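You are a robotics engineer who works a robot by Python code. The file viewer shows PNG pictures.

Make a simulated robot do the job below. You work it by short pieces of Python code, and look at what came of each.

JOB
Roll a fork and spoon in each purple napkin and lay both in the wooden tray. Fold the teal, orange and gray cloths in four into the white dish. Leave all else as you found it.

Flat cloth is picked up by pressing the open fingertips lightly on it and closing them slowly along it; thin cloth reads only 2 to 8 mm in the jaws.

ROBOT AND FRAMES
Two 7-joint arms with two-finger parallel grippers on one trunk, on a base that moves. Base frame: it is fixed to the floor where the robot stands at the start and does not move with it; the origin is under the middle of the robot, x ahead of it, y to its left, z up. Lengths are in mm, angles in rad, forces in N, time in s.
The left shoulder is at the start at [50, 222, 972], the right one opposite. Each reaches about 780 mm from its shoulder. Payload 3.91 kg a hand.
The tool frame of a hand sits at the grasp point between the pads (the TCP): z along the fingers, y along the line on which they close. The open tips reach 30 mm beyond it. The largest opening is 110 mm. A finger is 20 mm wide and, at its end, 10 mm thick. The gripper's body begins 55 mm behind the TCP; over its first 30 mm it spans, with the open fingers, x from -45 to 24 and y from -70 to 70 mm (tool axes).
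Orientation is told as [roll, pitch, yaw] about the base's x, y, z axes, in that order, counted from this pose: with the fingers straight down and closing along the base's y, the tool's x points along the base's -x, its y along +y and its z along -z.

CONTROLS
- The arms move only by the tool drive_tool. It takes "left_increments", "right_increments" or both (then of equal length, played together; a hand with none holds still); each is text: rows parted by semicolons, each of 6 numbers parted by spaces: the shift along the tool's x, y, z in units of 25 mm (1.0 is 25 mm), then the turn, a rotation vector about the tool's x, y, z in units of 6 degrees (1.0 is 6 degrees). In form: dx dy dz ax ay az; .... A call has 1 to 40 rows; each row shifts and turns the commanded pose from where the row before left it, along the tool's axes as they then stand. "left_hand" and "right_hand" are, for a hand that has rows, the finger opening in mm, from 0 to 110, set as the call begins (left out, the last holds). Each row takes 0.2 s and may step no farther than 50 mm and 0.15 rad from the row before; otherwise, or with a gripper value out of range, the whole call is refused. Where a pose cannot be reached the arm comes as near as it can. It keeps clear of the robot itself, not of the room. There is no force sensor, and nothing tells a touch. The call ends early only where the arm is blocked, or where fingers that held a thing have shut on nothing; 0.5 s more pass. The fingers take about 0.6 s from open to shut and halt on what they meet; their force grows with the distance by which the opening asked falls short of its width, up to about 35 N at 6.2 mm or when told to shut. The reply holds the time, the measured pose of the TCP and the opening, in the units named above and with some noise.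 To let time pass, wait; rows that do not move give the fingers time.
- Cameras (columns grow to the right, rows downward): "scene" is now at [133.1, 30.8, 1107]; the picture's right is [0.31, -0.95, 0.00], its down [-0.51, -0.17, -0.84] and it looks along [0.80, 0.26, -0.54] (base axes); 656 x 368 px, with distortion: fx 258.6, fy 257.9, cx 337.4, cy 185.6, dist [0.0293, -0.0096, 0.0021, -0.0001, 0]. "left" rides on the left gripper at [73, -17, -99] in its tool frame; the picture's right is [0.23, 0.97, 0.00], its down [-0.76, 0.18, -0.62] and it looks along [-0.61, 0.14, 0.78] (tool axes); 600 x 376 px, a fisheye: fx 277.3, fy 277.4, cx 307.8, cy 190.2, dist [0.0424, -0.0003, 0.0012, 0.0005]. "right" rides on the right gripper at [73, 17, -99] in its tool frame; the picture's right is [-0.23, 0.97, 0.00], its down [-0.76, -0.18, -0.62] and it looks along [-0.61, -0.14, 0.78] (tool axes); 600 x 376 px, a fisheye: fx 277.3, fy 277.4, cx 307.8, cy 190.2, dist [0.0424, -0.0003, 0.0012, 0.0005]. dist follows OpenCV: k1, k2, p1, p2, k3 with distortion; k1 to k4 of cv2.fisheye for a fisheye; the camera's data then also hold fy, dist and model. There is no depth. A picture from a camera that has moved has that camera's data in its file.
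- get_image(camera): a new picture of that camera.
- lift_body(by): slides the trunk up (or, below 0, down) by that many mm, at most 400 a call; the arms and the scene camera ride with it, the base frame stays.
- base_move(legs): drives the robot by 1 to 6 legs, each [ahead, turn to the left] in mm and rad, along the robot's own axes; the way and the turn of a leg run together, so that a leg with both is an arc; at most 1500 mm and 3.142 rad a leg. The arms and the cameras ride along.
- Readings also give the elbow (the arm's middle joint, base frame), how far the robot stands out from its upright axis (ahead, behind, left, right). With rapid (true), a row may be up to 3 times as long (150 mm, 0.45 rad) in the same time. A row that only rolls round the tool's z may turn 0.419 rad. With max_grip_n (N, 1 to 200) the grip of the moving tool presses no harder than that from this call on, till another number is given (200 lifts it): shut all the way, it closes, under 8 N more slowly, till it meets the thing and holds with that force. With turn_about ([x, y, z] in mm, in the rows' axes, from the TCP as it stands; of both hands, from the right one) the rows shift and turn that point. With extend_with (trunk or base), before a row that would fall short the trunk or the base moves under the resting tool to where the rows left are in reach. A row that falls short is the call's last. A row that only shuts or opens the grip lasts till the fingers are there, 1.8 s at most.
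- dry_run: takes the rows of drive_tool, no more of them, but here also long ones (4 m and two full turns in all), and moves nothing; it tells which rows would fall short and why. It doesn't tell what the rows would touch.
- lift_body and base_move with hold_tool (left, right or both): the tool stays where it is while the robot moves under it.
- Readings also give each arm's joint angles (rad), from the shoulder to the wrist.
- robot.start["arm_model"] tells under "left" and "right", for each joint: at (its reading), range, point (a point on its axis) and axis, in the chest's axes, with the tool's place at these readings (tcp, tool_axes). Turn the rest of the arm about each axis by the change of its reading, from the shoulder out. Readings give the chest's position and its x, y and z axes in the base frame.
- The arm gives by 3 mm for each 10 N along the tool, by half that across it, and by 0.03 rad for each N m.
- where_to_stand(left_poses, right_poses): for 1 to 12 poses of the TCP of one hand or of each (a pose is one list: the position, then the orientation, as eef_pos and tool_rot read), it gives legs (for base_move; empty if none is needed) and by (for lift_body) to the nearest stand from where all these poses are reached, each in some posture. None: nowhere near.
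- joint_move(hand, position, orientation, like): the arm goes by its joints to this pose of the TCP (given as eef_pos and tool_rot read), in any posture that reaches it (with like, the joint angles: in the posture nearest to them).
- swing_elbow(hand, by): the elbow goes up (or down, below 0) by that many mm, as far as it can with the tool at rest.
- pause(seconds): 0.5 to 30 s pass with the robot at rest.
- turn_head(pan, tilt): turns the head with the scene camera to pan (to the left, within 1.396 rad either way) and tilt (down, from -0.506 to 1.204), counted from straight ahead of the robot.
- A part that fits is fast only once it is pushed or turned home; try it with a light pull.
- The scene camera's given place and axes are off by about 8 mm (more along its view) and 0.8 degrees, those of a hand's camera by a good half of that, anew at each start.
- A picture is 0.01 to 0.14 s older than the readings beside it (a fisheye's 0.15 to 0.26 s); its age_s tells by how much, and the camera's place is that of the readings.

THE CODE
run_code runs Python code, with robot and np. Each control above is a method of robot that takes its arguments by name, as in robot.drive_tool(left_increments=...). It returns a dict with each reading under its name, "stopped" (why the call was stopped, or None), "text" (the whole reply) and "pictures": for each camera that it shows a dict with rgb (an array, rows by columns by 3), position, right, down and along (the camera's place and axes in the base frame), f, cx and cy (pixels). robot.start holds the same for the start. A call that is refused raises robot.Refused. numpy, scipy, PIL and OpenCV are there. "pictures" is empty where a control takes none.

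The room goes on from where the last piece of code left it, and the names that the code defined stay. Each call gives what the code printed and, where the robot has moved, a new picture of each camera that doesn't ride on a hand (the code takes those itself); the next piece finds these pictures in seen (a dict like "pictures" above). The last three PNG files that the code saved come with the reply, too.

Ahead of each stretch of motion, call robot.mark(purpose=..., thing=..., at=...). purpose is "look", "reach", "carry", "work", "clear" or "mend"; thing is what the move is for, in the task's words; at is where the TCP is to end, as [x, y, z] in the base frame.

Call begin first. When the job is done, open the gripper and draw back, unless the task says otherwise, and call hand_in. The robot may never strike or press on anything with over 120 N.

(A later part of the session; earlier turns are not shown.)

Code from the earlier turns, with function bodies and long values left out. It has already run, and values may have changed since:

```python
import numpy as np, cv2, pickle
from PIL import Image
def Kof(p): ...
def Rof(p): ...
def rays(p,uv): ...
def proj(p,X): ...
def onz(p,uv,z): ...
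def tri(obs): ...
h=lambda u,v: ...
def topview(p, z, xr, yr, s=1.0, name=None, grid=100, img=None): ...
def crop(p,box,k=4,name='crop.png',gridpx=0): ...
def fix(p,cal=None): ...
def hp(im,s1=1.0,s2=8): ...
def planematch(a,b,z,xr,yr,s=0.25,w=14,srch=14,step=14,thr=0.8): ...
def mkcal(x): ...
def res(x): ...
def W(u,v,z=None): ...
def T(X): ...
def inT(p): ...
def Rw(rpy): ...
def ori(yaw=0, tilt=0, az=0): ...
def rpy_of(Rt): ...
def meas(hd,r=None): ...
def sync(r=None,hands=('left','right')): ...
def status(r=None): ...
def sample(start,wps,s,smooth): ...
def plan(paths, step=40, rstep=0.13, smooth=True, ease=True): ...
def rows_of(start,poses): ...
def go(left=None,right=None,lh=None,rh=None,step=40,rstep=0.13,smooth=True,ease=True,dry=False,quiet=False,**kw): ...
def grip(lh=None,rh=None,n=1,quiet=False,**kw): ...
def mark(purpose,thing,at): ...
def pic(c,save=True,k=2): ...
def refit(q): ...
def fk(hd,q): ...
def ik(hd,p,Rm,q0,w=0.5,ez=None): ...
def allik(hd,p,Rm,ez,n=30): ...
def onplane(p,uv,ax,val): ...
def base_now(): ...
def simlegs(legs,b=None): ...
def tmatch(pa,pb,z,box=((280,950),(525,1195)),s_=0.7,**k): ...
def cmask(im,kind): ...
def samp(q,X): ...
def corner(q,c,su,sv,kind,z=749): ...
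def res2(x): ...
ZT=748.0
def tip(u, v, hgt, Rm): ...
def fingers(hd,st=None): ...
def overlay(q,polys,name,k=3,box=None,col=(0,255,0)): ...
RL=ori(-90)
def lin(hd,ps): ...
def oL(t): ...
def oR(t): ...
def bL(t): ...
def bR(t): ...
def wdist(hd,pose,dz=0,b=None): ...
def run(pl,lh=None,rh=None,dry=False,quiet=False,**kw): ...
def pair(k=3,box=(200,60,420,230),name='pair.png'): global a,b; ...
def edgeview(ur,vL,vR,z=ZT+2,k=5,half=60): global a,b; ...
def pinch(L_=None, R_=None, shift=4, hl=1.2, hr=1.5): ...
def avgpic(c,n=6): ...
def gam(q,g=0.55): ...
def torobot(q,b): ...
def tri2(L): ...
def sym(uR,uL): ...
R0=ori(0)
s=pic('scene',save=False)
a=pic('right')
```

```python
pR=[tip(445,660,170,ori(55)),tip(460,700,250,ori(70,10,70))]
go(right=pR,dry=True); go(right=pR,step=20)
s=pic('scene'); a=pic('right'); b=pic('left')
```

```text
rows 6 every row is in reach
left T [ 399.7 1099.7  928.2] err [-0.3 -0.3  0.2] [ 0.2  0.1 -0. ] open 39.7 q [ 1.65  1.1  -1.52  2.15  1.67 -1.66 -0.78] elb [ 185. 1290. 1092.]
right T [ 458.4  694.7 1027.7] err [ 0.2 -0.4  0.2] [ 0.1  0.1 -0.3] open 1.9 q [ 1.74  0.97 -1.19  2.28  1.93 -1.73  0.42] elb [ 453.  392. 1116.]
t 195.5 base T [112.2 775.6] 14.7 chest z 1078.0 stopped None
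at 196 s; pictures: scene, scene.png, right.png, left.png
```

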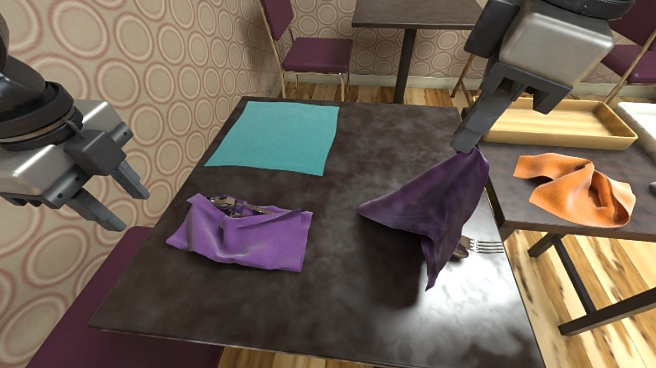

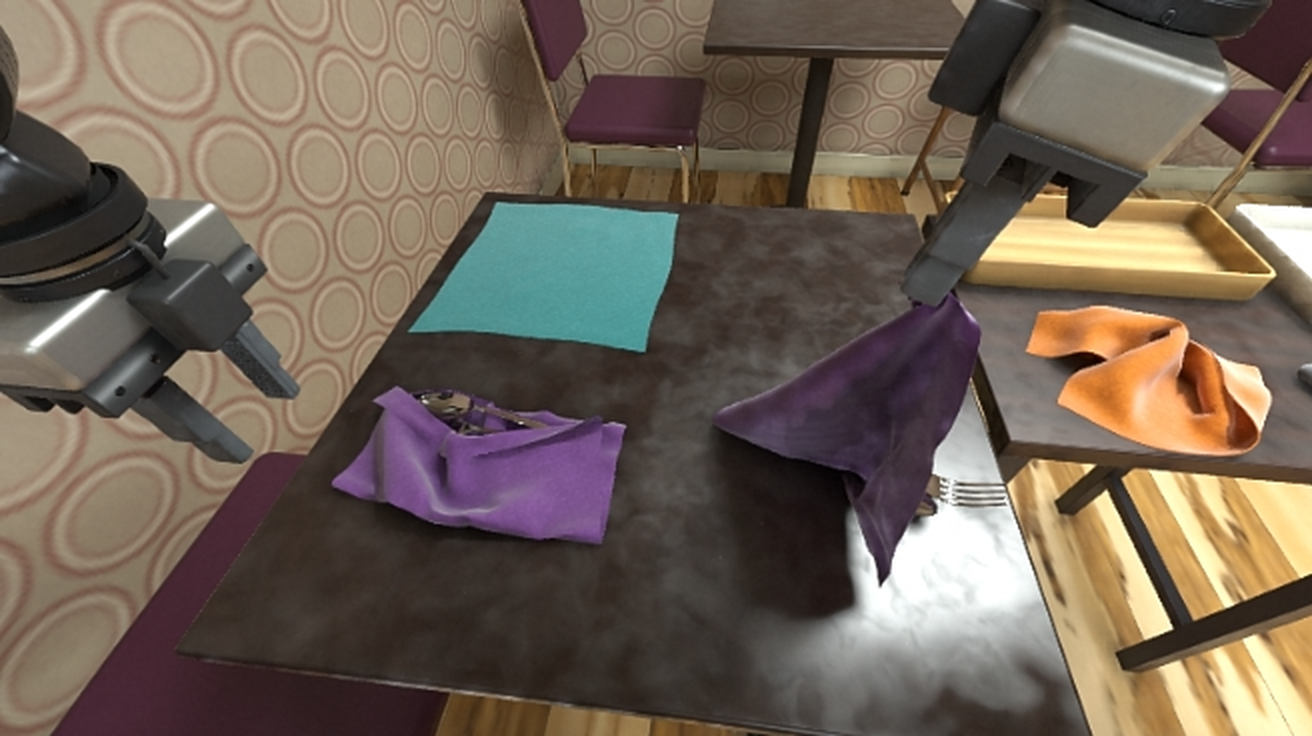

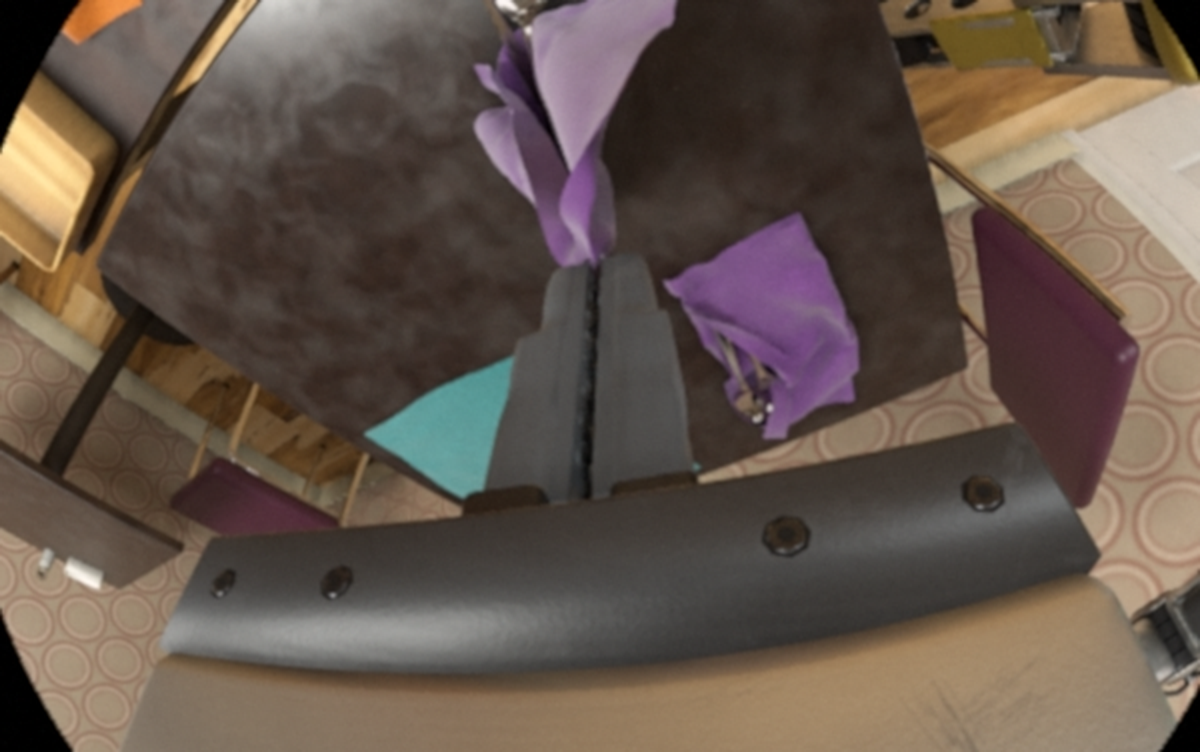

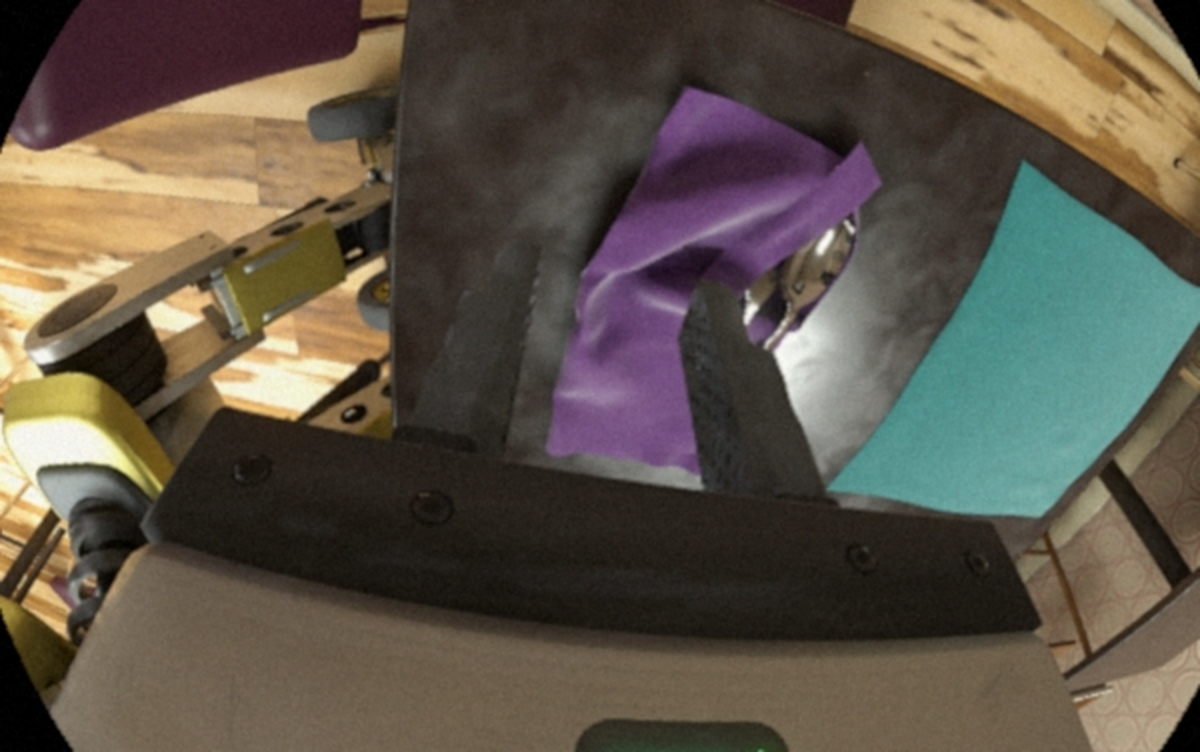

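```python
pR=[tip(490,780,245,ori(80,14,80)),tip(520,880,255,ori(85,20,85))]
go(right=pR,dry=True); go(right=pR,left=[tip(385,1135,165,RL),tip(370,1170,180,RL)],step=22)
s=pic('scene'); a=pic('right')
```

```text
rows 6 every row is in reach
left T [ 370.  1170.1  958.4] err [-0.   0.1  0.4] [ 0.2  0.1 -0. ] open 39.7 q [ 1.7   1.33 -1.45  2.12  1.72 -1.76 -1.02] elb [ 119. 1300. 1091.]
right T [ 519.5  869.2 1031.1] err [ 0.4 -0.5 -0.1] [-0.1  0.  -0.1] open 1.9 q [ 1.69  0.46 -1.26  1.79  1.7  -1.55  0.15] elb [ 512.  533. 1115.]
t 198.8 base T [112.2 775.6] 14.7 chest z 1077.4 stopped None
at 199 s; pictures: scene, scene.png, right.png
```

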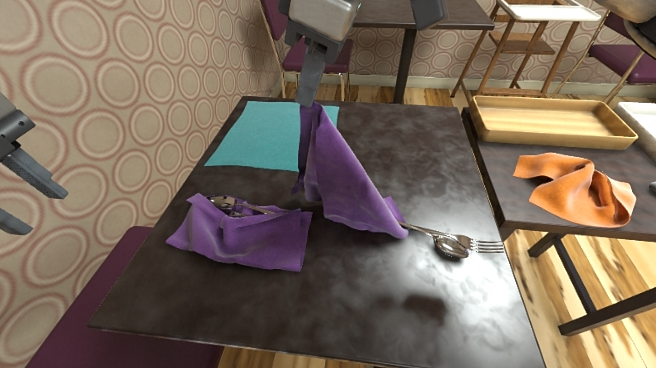

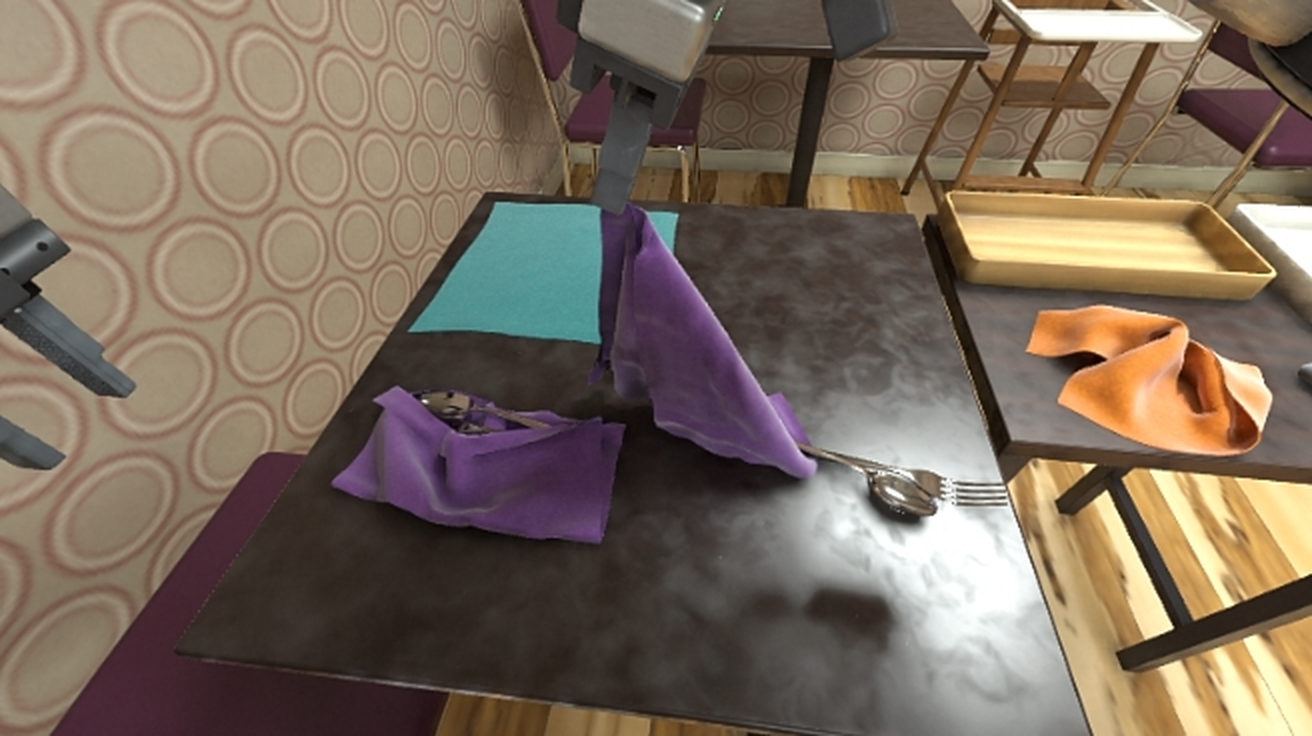

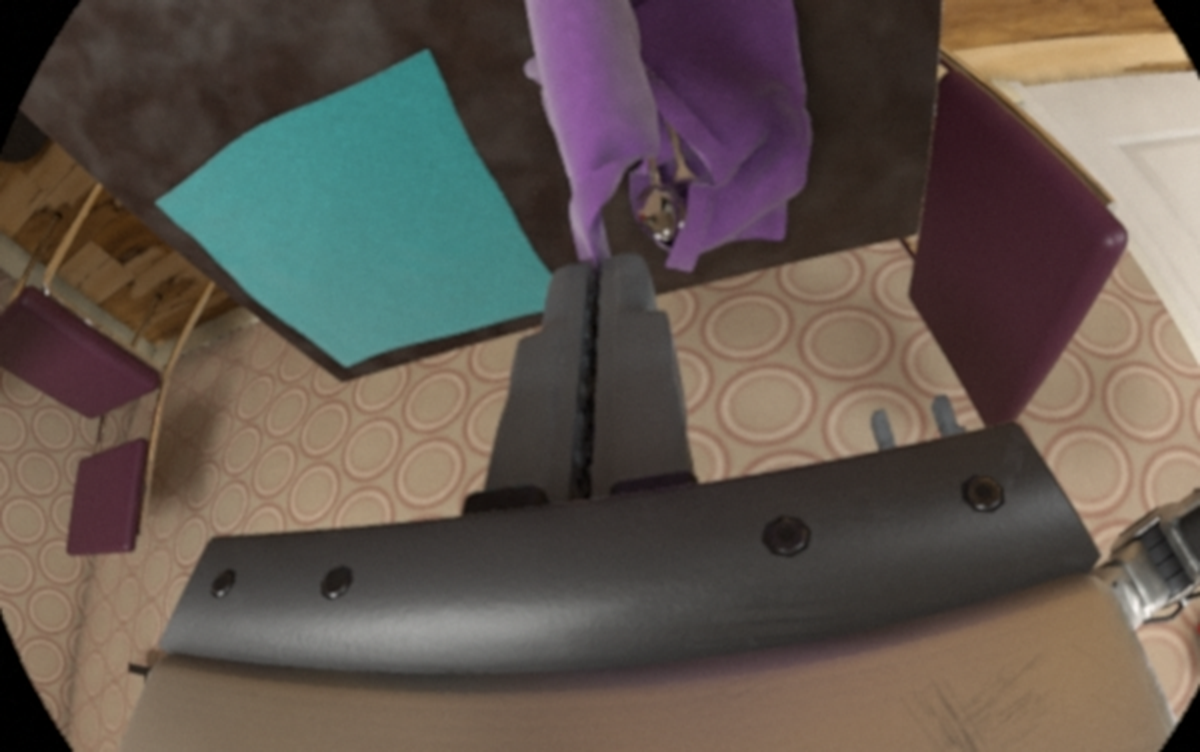

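```python
pR=[tip(545,950,275,ori(88,25,85)),tip(600,960,320,ori(85,35,70))]
go(right=pR,dry=True); go(right=pR,step=22)
s=pic('scene')
```

```text
rows 5 every row is in reach
left T [ 370. 1170.  958.] err [ 0. -0.  0.] [ 0.2  0.1 -0. ] open 39.7 q [ 1.69  1.33 -1.45  2.12  1.72 -1.76 -1.02] elb [ 119. 1300. 1091.]
right T [ 594.7  943.6 1092.4] err [ 0.6 -0.2 -0.2] [-0.1 -0.   0.1] open 1.9 q [ 1.74  0.3  -1.23  1.45  1.56 -1.38 -0.03] elb [ 512.  581. 1134.]
t 202.7 base T [112.2 775.6] 14.7 chest z 1077.4 stopped None
at 203 s; pictures: scene, scene.png
```

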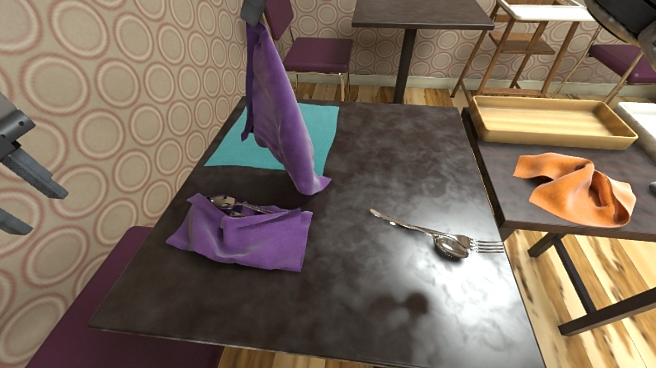

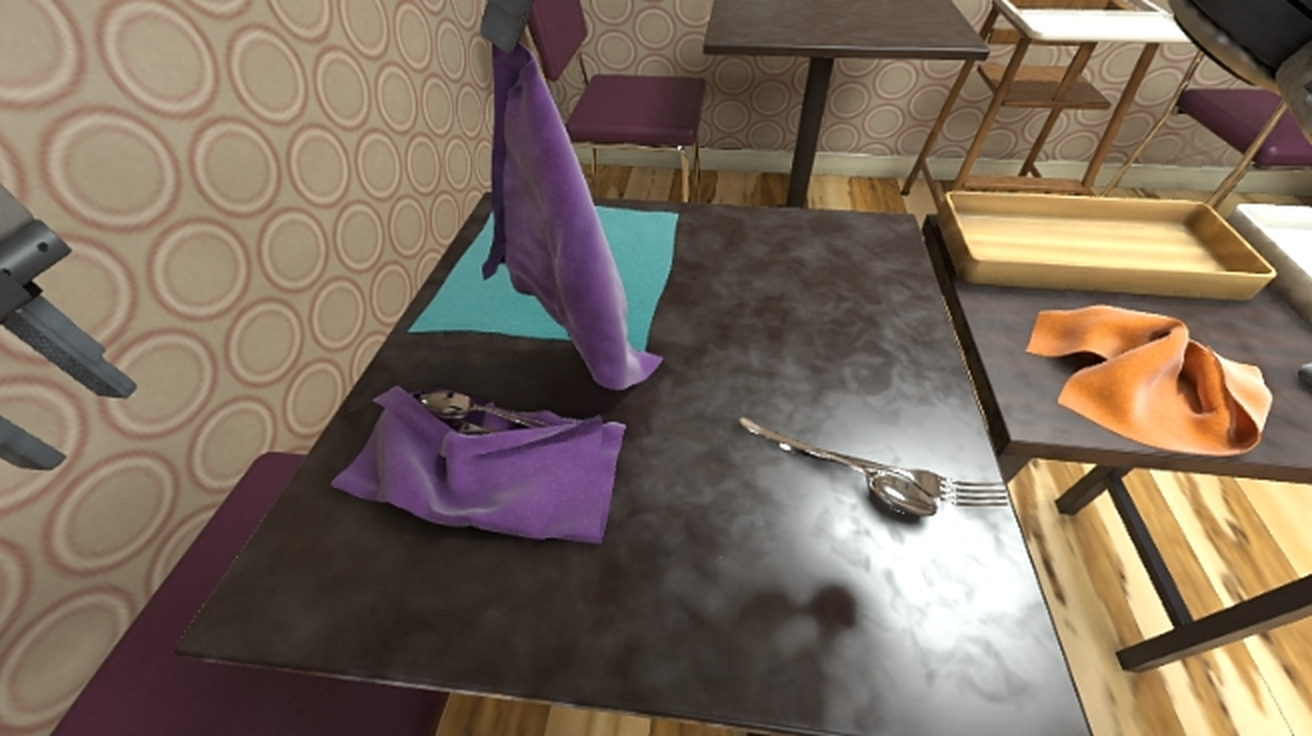

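```python
i1=topview(s,ZT+8,(440,580),(520,820),3,None,20)
Rsp=ori(-111)
pR=[tip(740,850,345,ori(65,45,45)),tip(800,620,345,ori(30,50,15))]
go(right=pR,dry=True); go(right=pR,step=35,quiet=True)
mark('mend','spoon of the first roll',tip(506,690,10,Rsp)[0])
pL=[tip(450,900,150,ori(-100)),tip(506,690,60,Rsp)]
go(left=pL,dry=True); go(left=pL,lh=30,step=45)
b=pic('left'); i2=topview(b,ZT+13,(440,580),(520,820),3,None,20)
Image.fromarray(np.vstack([i1,i2])).save('top.png')
```

```text
rows 11 every row is in reach
rows 14 every row is in reach
left T [505.2 689.8 838.3] err [-0.8 -0.2  0.3] [0. 0. 0.] open 29.6 q [ 1.51 -0.35 -1.68  1.17  1.55 -1.47 -0.68] elb [ 399.  956. 1059.]
right T [ 778.2  613.3 1111.6] err [ 0.4 -0.7 -0.7] [-0.2  0.3  0.1] open 1.9 q [ 1.72  0.98 -1.25  1.54  1.18 -1.27  0.3 ] elb [ 453.  392. 1111.]
t 212.0 base T [112.2 775.6] 14.7 chest z 1078.4 stopped None
at 212 s; pictures: scene, left.png, top.png
```

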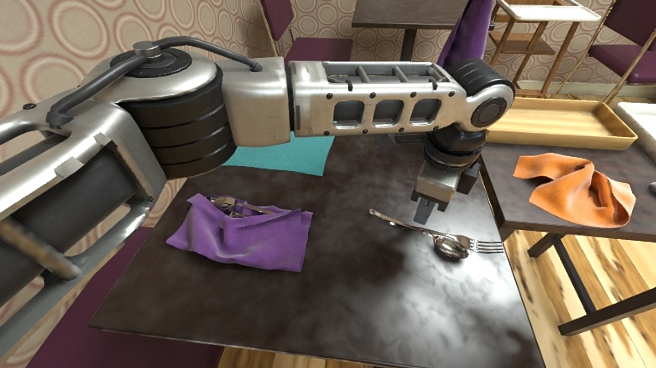

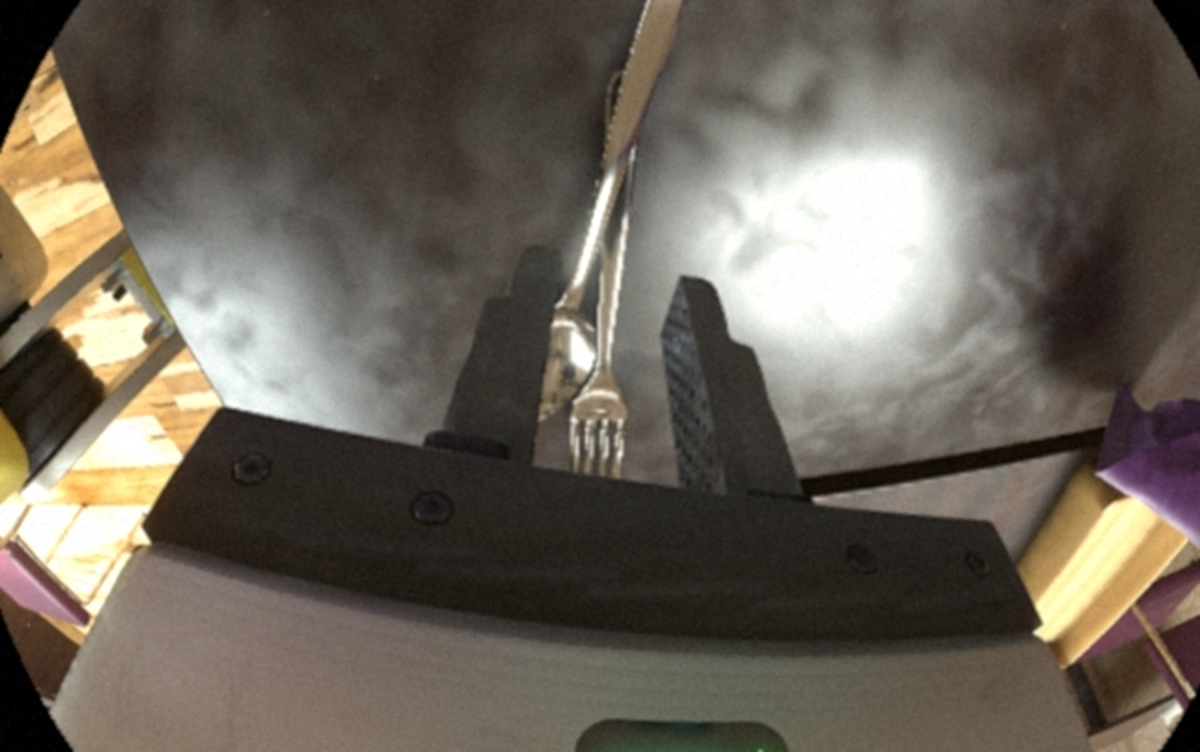

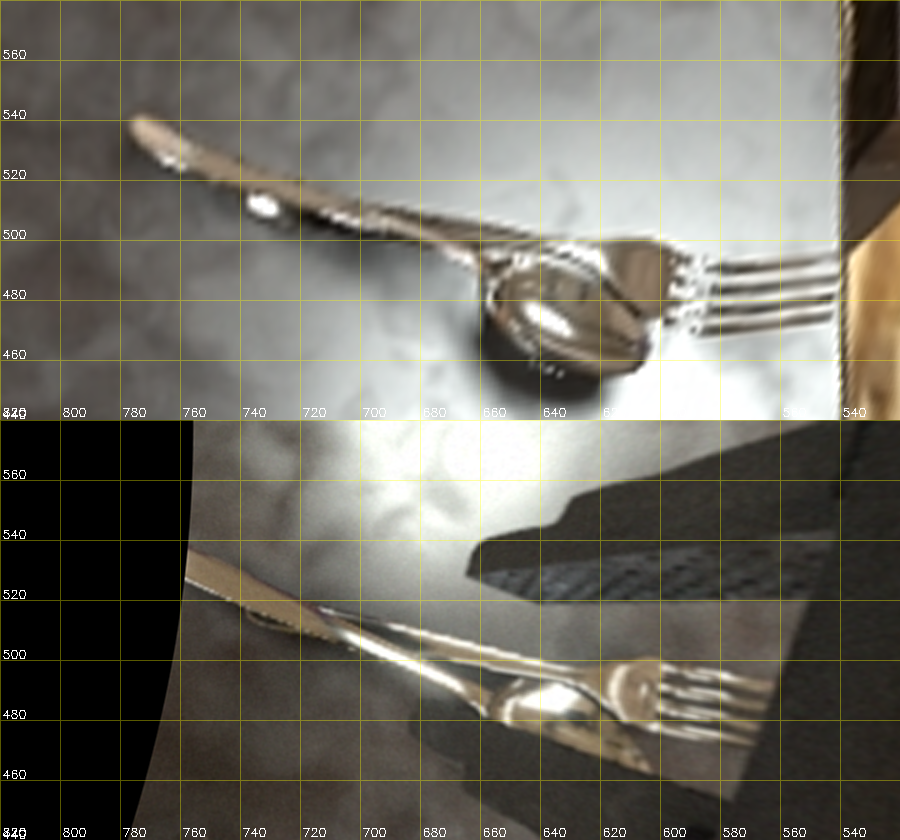

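```python
Rsp=ori(-117)
go(left=[tip(497.5,687,30,Rsp),tip(497.5,687,11,Rsp)],step=[25,15],quiet=True)
grip(lh=0,max_grip_n=20)
pL=[tip(500,690,50,Rsp),tip(570,850,85,ori(-102)),tip(648,1005,50,RL)]
go(left=pL,step=40)
s=pic('scene'); b=pic('left')
topview(s,ZT+8,(440,580),(520,820),3,'top.png',20)
```

```text
left T [496.8 686.8 789.4] err [-0.7 -0.2  0.4] [-0.2 -0.  -0.2] open 5.8 q [ 1.41 -0.36 -1.75  1.15  1.48 -1.4  -0.77] elb [ 395.  952. 1031.]
right T [ 778.2  613.2 1111.5] err [ 0.4 -0.8 -0.8] [-0.2  0.3  0.1] open 1.9 q [ 1.72  0.98 -1.25  1.54  1.18 -1.27  0.3 ] elb [ 453.  392. 1111.]
t 214.9 base T [112.2 775.6] 14.7 chest z 1078.4 stopped None
left T [ 647.8 1005.1  827.9] err [-0.2  0.1 -0.1] [-0.1  0.1 -0.1] open 5.8 q [ 1.49  0.18 -1.66  0.88  1.58 -1.44 -1.12] elb [ 382. 1111. 1054.]
right T [ 778.1  613.2 1111.4] err [ 0.3 -0.8 -0.9] [-0.2  0.3  0.1] open 1.9 q [ 1.71  0.98 -1.25  1.55  1.18 -1.27  0.3 ] elb [ 453.  392. 1111.]
t 217.6 base T [112.2 775.6] 14.7 chest z 1079.4 stopped None
at 218 s; pictures: scene, scene.png, left.png, top.png
```

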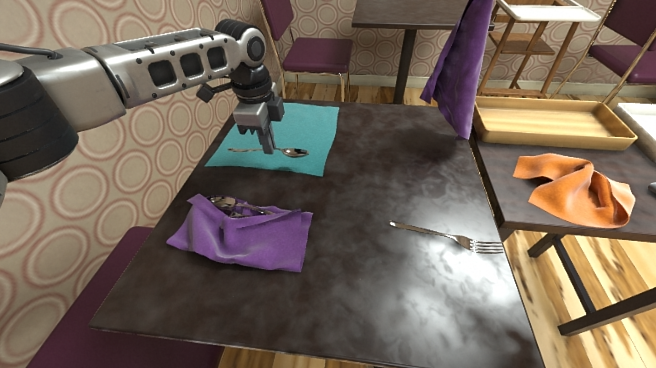

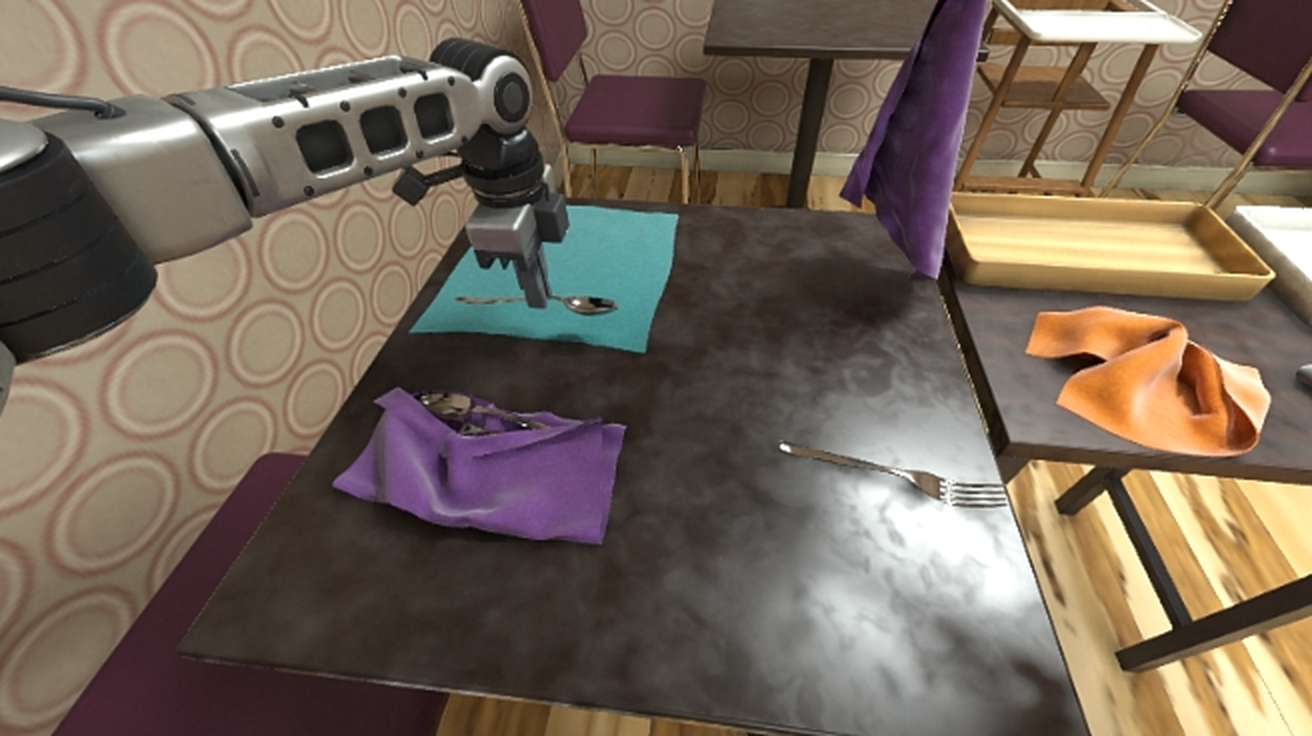

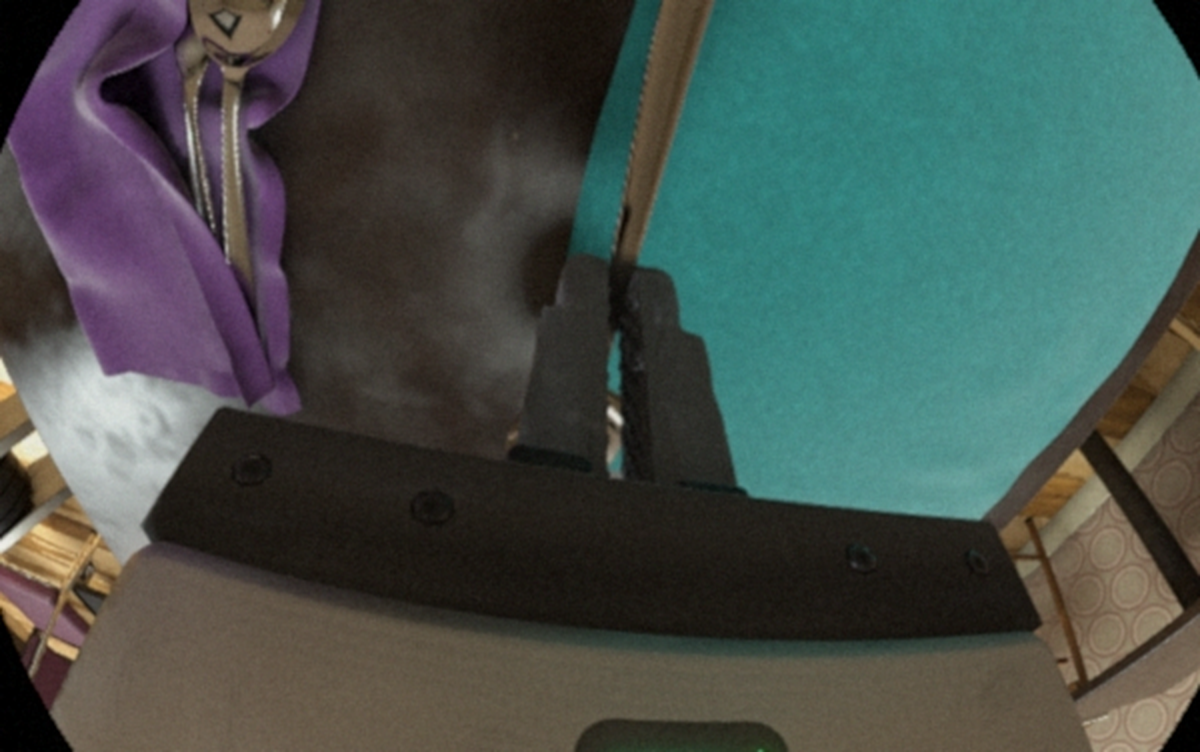

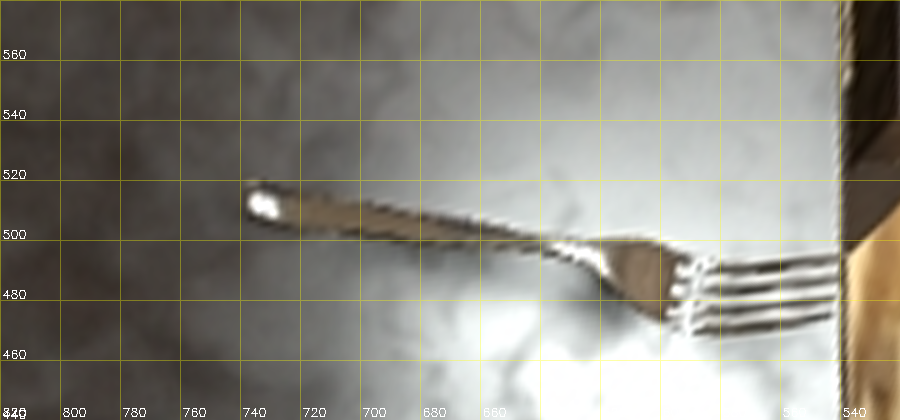

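```python
go(left=[tip(652,1005,26,RL),tip(652,1005,13.5,RL)],step=[25,13],quiet=True)
grip(lh=30,quiet=True)
Rfk=ori(-101.5)
mark('mend','fork of the first roll',tip(498,645,3.5,Rfk)[0])
pL=[tip(648,1003,50,RL),tip(570,830,85,ori(-96)),tip(499,648,40,Rfk),tip(498,645,3.5,Rfk)]
rr=go(left=pL,dry=True)
if 'every row' in rr['text']:
    go(left=pL,step=[35,45,45,20]); b=pic('left')
```

```text
rows 13 left hand would fall short: row 11, 12, 13 (row 11: joint 2 at its end (1 is at the shoulder); short by 23.0 mm and 0.017 rad; no clear posture reaches the last pose from here; it does with the tool turned by [-0.105, -0.244, 0.0] rad about the base axes; with extend_with the robot looks for a place from which the rows are in reach)
at 219 s; pictures: scene
```

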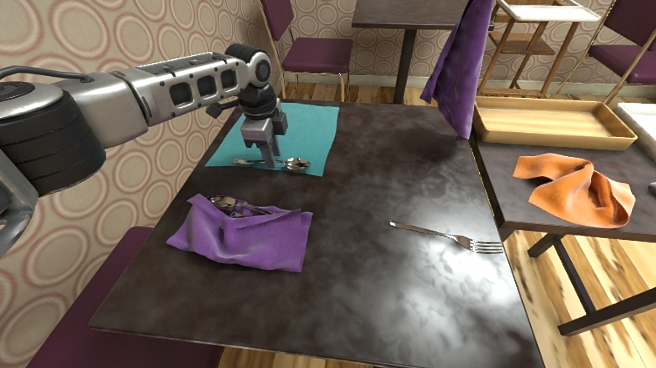

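```python
Rfk=ori(-101.5,15,-101.5)
pL=[tip(648,1003,50,RL),tip(570,830,85,ori(-96,8,-96)),tip(500,650,40,Rfk),tip(498,643,5,Rfk)]
rr=go(left=pL,dry=True)
if 'every row' in rr['text']:
    go(left=pL,step=[35,45,45,20]); grip(lh=0,max_grip_n=20)
    Rp=ori(-90,15,-90)
    pL=[tip(500,648,45,Rfk),tip(570,850,85,ori(-95,15,-95)),tip(612,1005,45,Rp)]
    go(left=pL,step=42); s=pic('scene'); b=pic('left')
```

```text
rows 13 every row is in reach
left T [498.6 650.1 781.8] err [-1.  -0.5 -0.2] [ 0.2 -0.3 -0.2] open 29.8 q [ 1.32 -0.33 -1.69  1.12  1.52 -1.22 -0.59] elb [ 391.  959. 1007.]
right T [ 778.2  613.2 1111.6] err [ 0.4 -0.8 -0.7] [-0.2  0.3  0.1] open 1.9 q [ 1.72  0.97 -1.25  1.54  1.18 -1.27  0.3 ] elb [ 454.  392. 1110.]
t 222.1 base T [112.2 775.6] 14.7 chest z 1077.0 stopped None
left T [499.3 650.5 782.2] err [-0.2 -0.1  0.2] [ 0.1  0.1 -0.2] open 6.2 q [ 1.32 -0.34 -1.68  1.11  1.52 -1.22 -0.6 ] elb [ 391.  959. 1007.]
right T [ 778.2  613.1 1111.5] err [ 0.4 -0.9 -0.8] [-0.2  0.3  0.1] open 1.9 q [ 1.72  0.97 -1.25  1.54  1.18 -1.27  0.3 ] elb [ 454.  392. 1110.]
t 223.6 base T [112.2 775.6] 14.7 chest z 1077.0 stopped None
left T [ 611.7 1013.1  821.8] err [-0.3  0.4 -0.2] [ 0.2 -0.2 -0. ] open 6.2 q [ 1.41  0.42 -1.53  1.14  1.68 -1.37 -1.14] elb [ 347. 1174. 1032.]
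right T [ 778.2  613.2 1111.6] err [ 0.4 -0.8 -0.7] [-0.2  0.3  0.1] open 1.9 q [ 1.72  0.97 -1.25  1.54  1.18 -1.27  0.3 ] elb [ 454.  393. 1109.]
t 226.5 base T [112.2 775.6] 14.7 chest z 1075.7 stopped None
at 226 s; pictures: scene, scene.png, left.png
```

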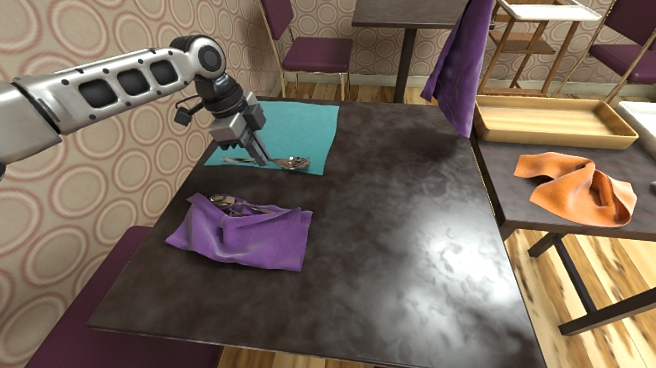

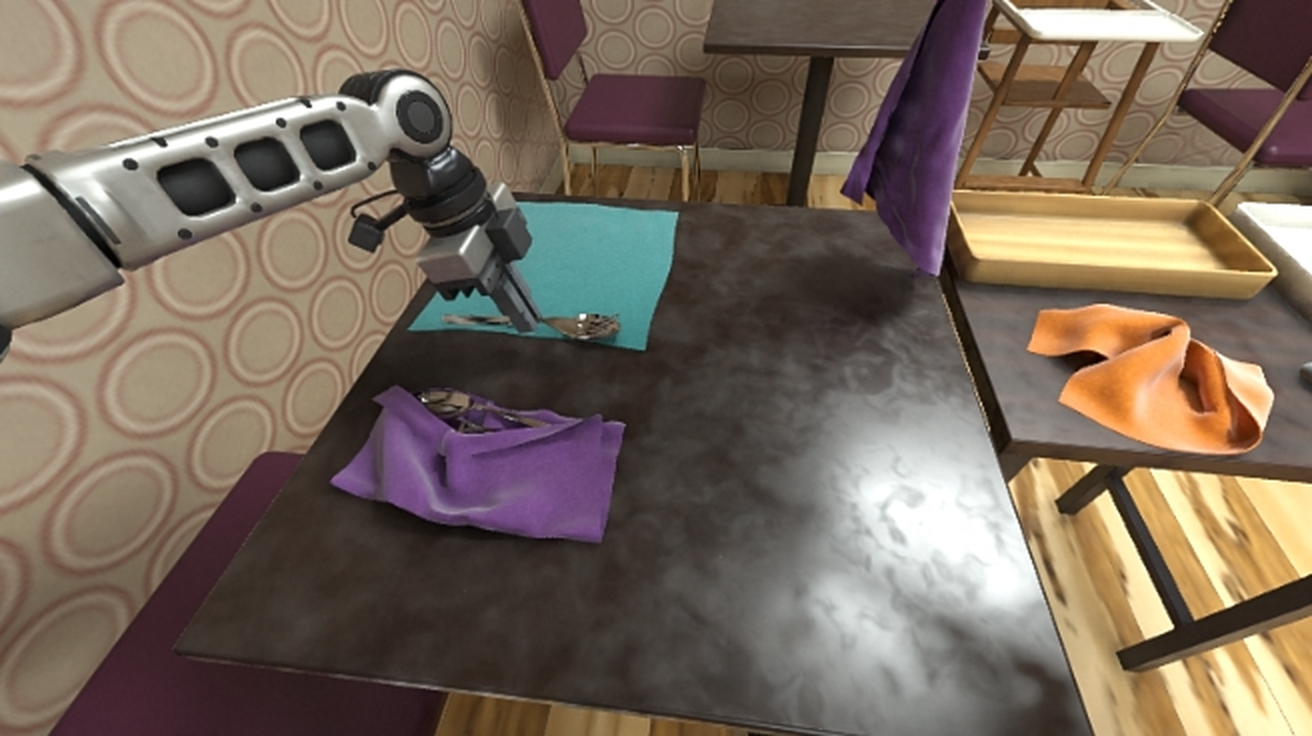

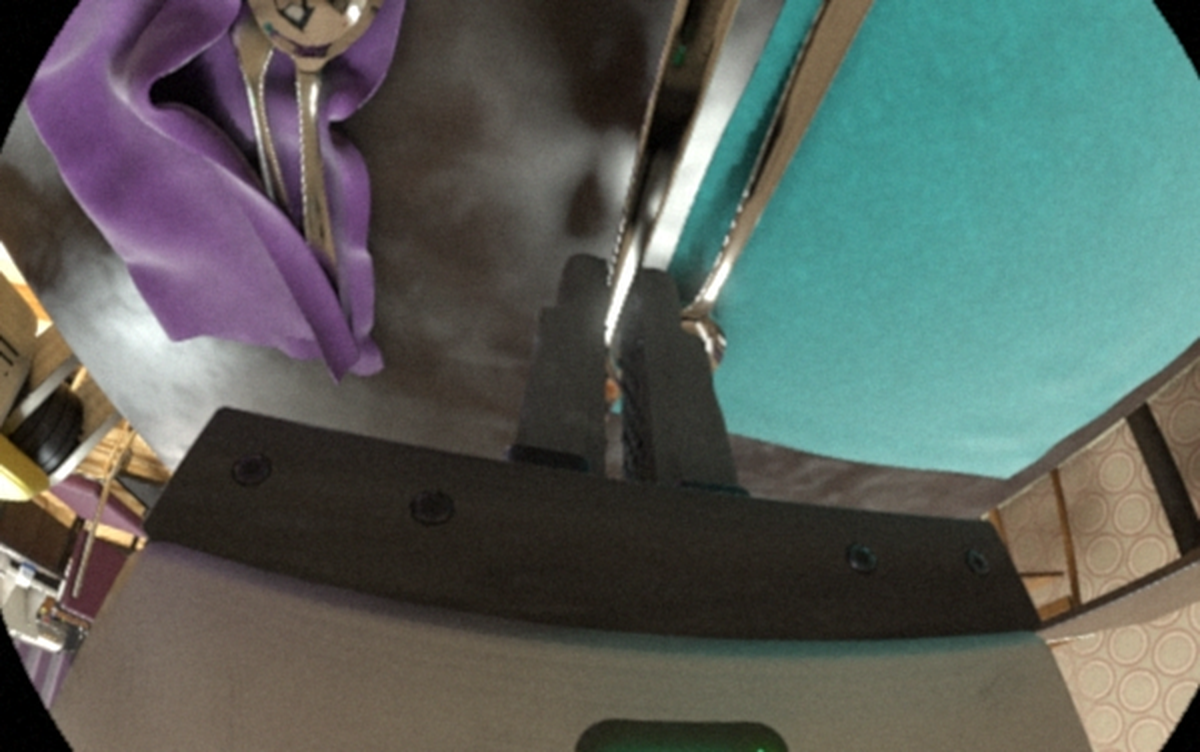

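```python
go(left=[tip(610,1005,20,Rp),tip(610,1005,6,Rp)],step=[25,13],quiet=True)
grip(lh=28,quiet=True)
go(left=[tip(605,1012,50,Rp),tip(540,1080,170,ori(-90,35,-90))],step=40,quiet=True)
mark('mend','second corner of the first napkin',tip(560,720,380,R0)[0])
r=robot.base_move(legs=[[0,float(-base_now()[2])]]); sync(r)
r=robot.lift_body(by=55); sync(r); status()
pR=[tip(660,620,395,ori(15,40,30)),tip(560,720,395,ori(10,35,50))]
go(right=pR,dry=True); go(right=pR,step=35)
r=robot.turn_head(pan=0.0,tilt=0.72); sync(r)
s=pic('scene'); b=pic('left')
```

```text
left T [607.3 980.2 997. ] err [0. 0. 0.] [0. 0. 0.] open 28.3 q [ 1.47  0.83 -1.34  1.36  2.06 -1.55 -1.28] elb [ 375. 1206. 1113.]
right T [ 717.   452.8 1165.5] err [0. 0. 0.] [0. 0. 0.] open 1.9 q [ 1.73  0.97 -1.26  1.54  1.19 -1.27  0.3 ] elb [ 347.  319. 1164.]
t 232.5 base T [116.2 778.9] 0.5 chest z 1129.8 stopped None
rows 9 every row is in reach
left T [607.3 980.2 997.9] err [0.  0.  0.9] [0. 0. 0.] open 28.3 q [ 1.47  0.83 -1.34  1.36  2.06 -1.55 -1.29] elb [ 375. 1206. 1115.]
right T [ 548.7  707.6 1167.9] err [-0.3  0.8  0.3] [-0.3 -0.1 -0. ] open 1.9 q [ 1.75  0.67 -1.11  1.9   1.65 -1.51  1.12] elb [ 405.  383. 1184.]
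t 235.0 base T [116.2 778.9] 0.5 chest z 1132.4 stopped None
at 237 s; pictures: scene, scene.png, left.png
```

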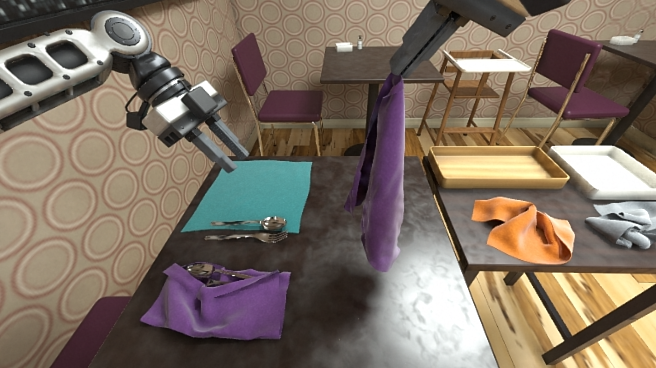

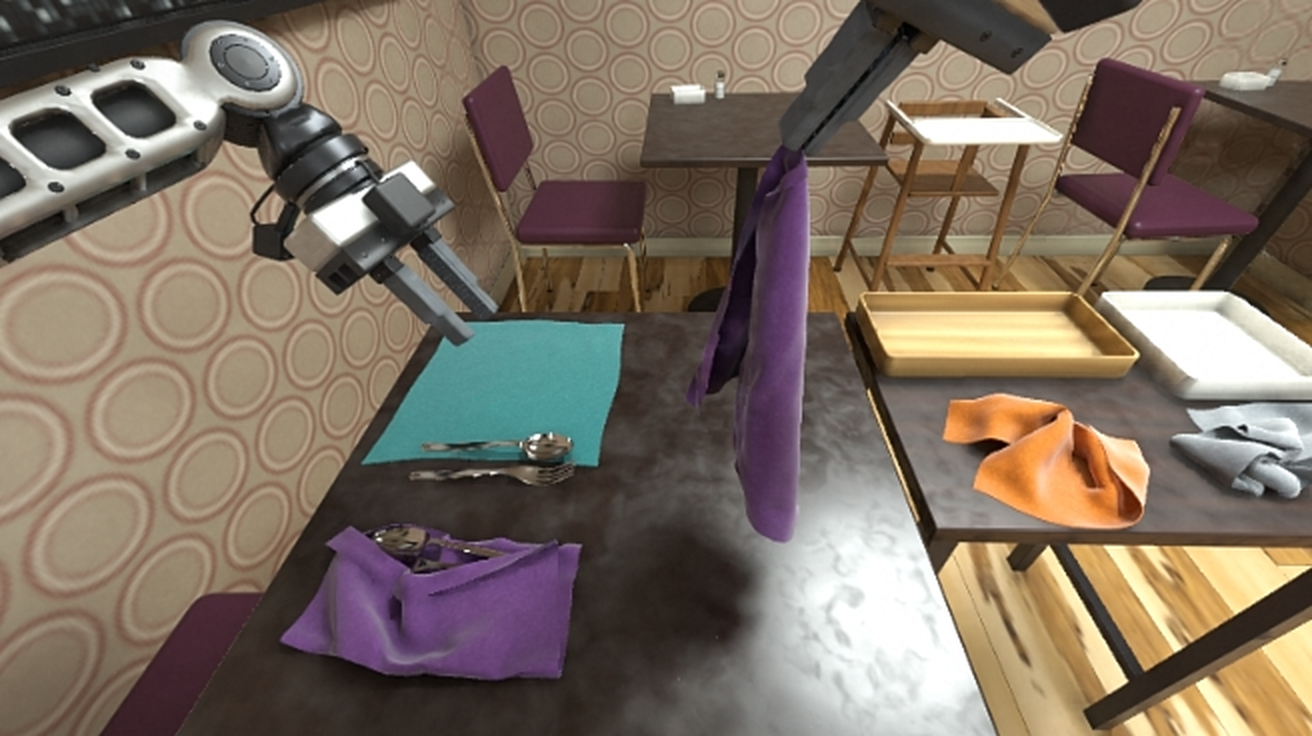

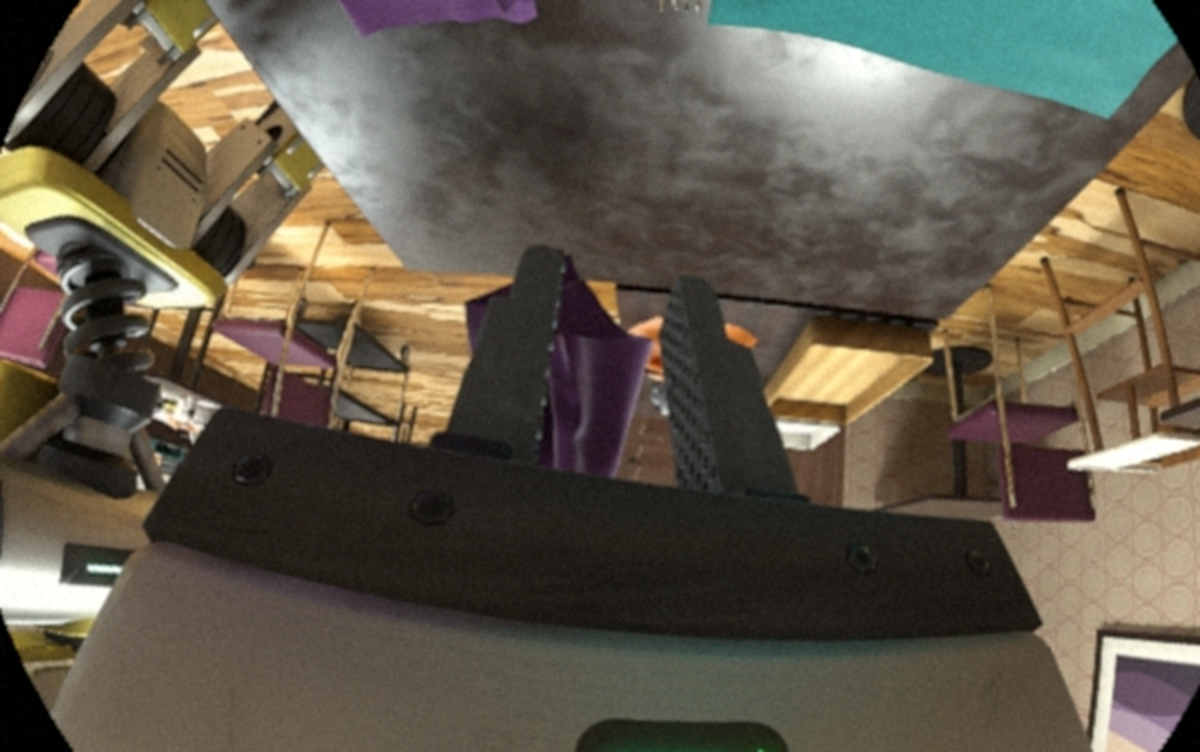

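```python
RLh=ori(-90,55,-90)
go(left=[tip(565,885,150,RLh)],lh=70,step=35)
s=avgpic('scene',3); b=avgpic('left',4)
crop(gam(s,.7),(300,130,440,290),6,'c1.png',10); crop(gam(b,.6),(160,0,460,260),4,'c2.png',20)
```

```text
left T [564.9 909.7 915.6] err [-0.1  0.1  0.4] [ 0.1 -0.2 -0.1] open 70.1 q [ 1.09  0.95 -1.27  1.67  2.16 -0.98 -1.2 ] elb [ 330. 1231. 1050.]
right T [ 549.   706.8 1167.7] err [0.1 0.  0.1] [0. 0. 0.] open 1.9 q [ 1.75  0.68 -1.11  1.9   1.65 -1.5   1.12] elb [ 405.  383. 1184.]
t 240.8 base T [116.2 778.9] 0.5 chest z 1132.4 stopped None
at 241 s; pictures: scene, c1.png, c2.png
```

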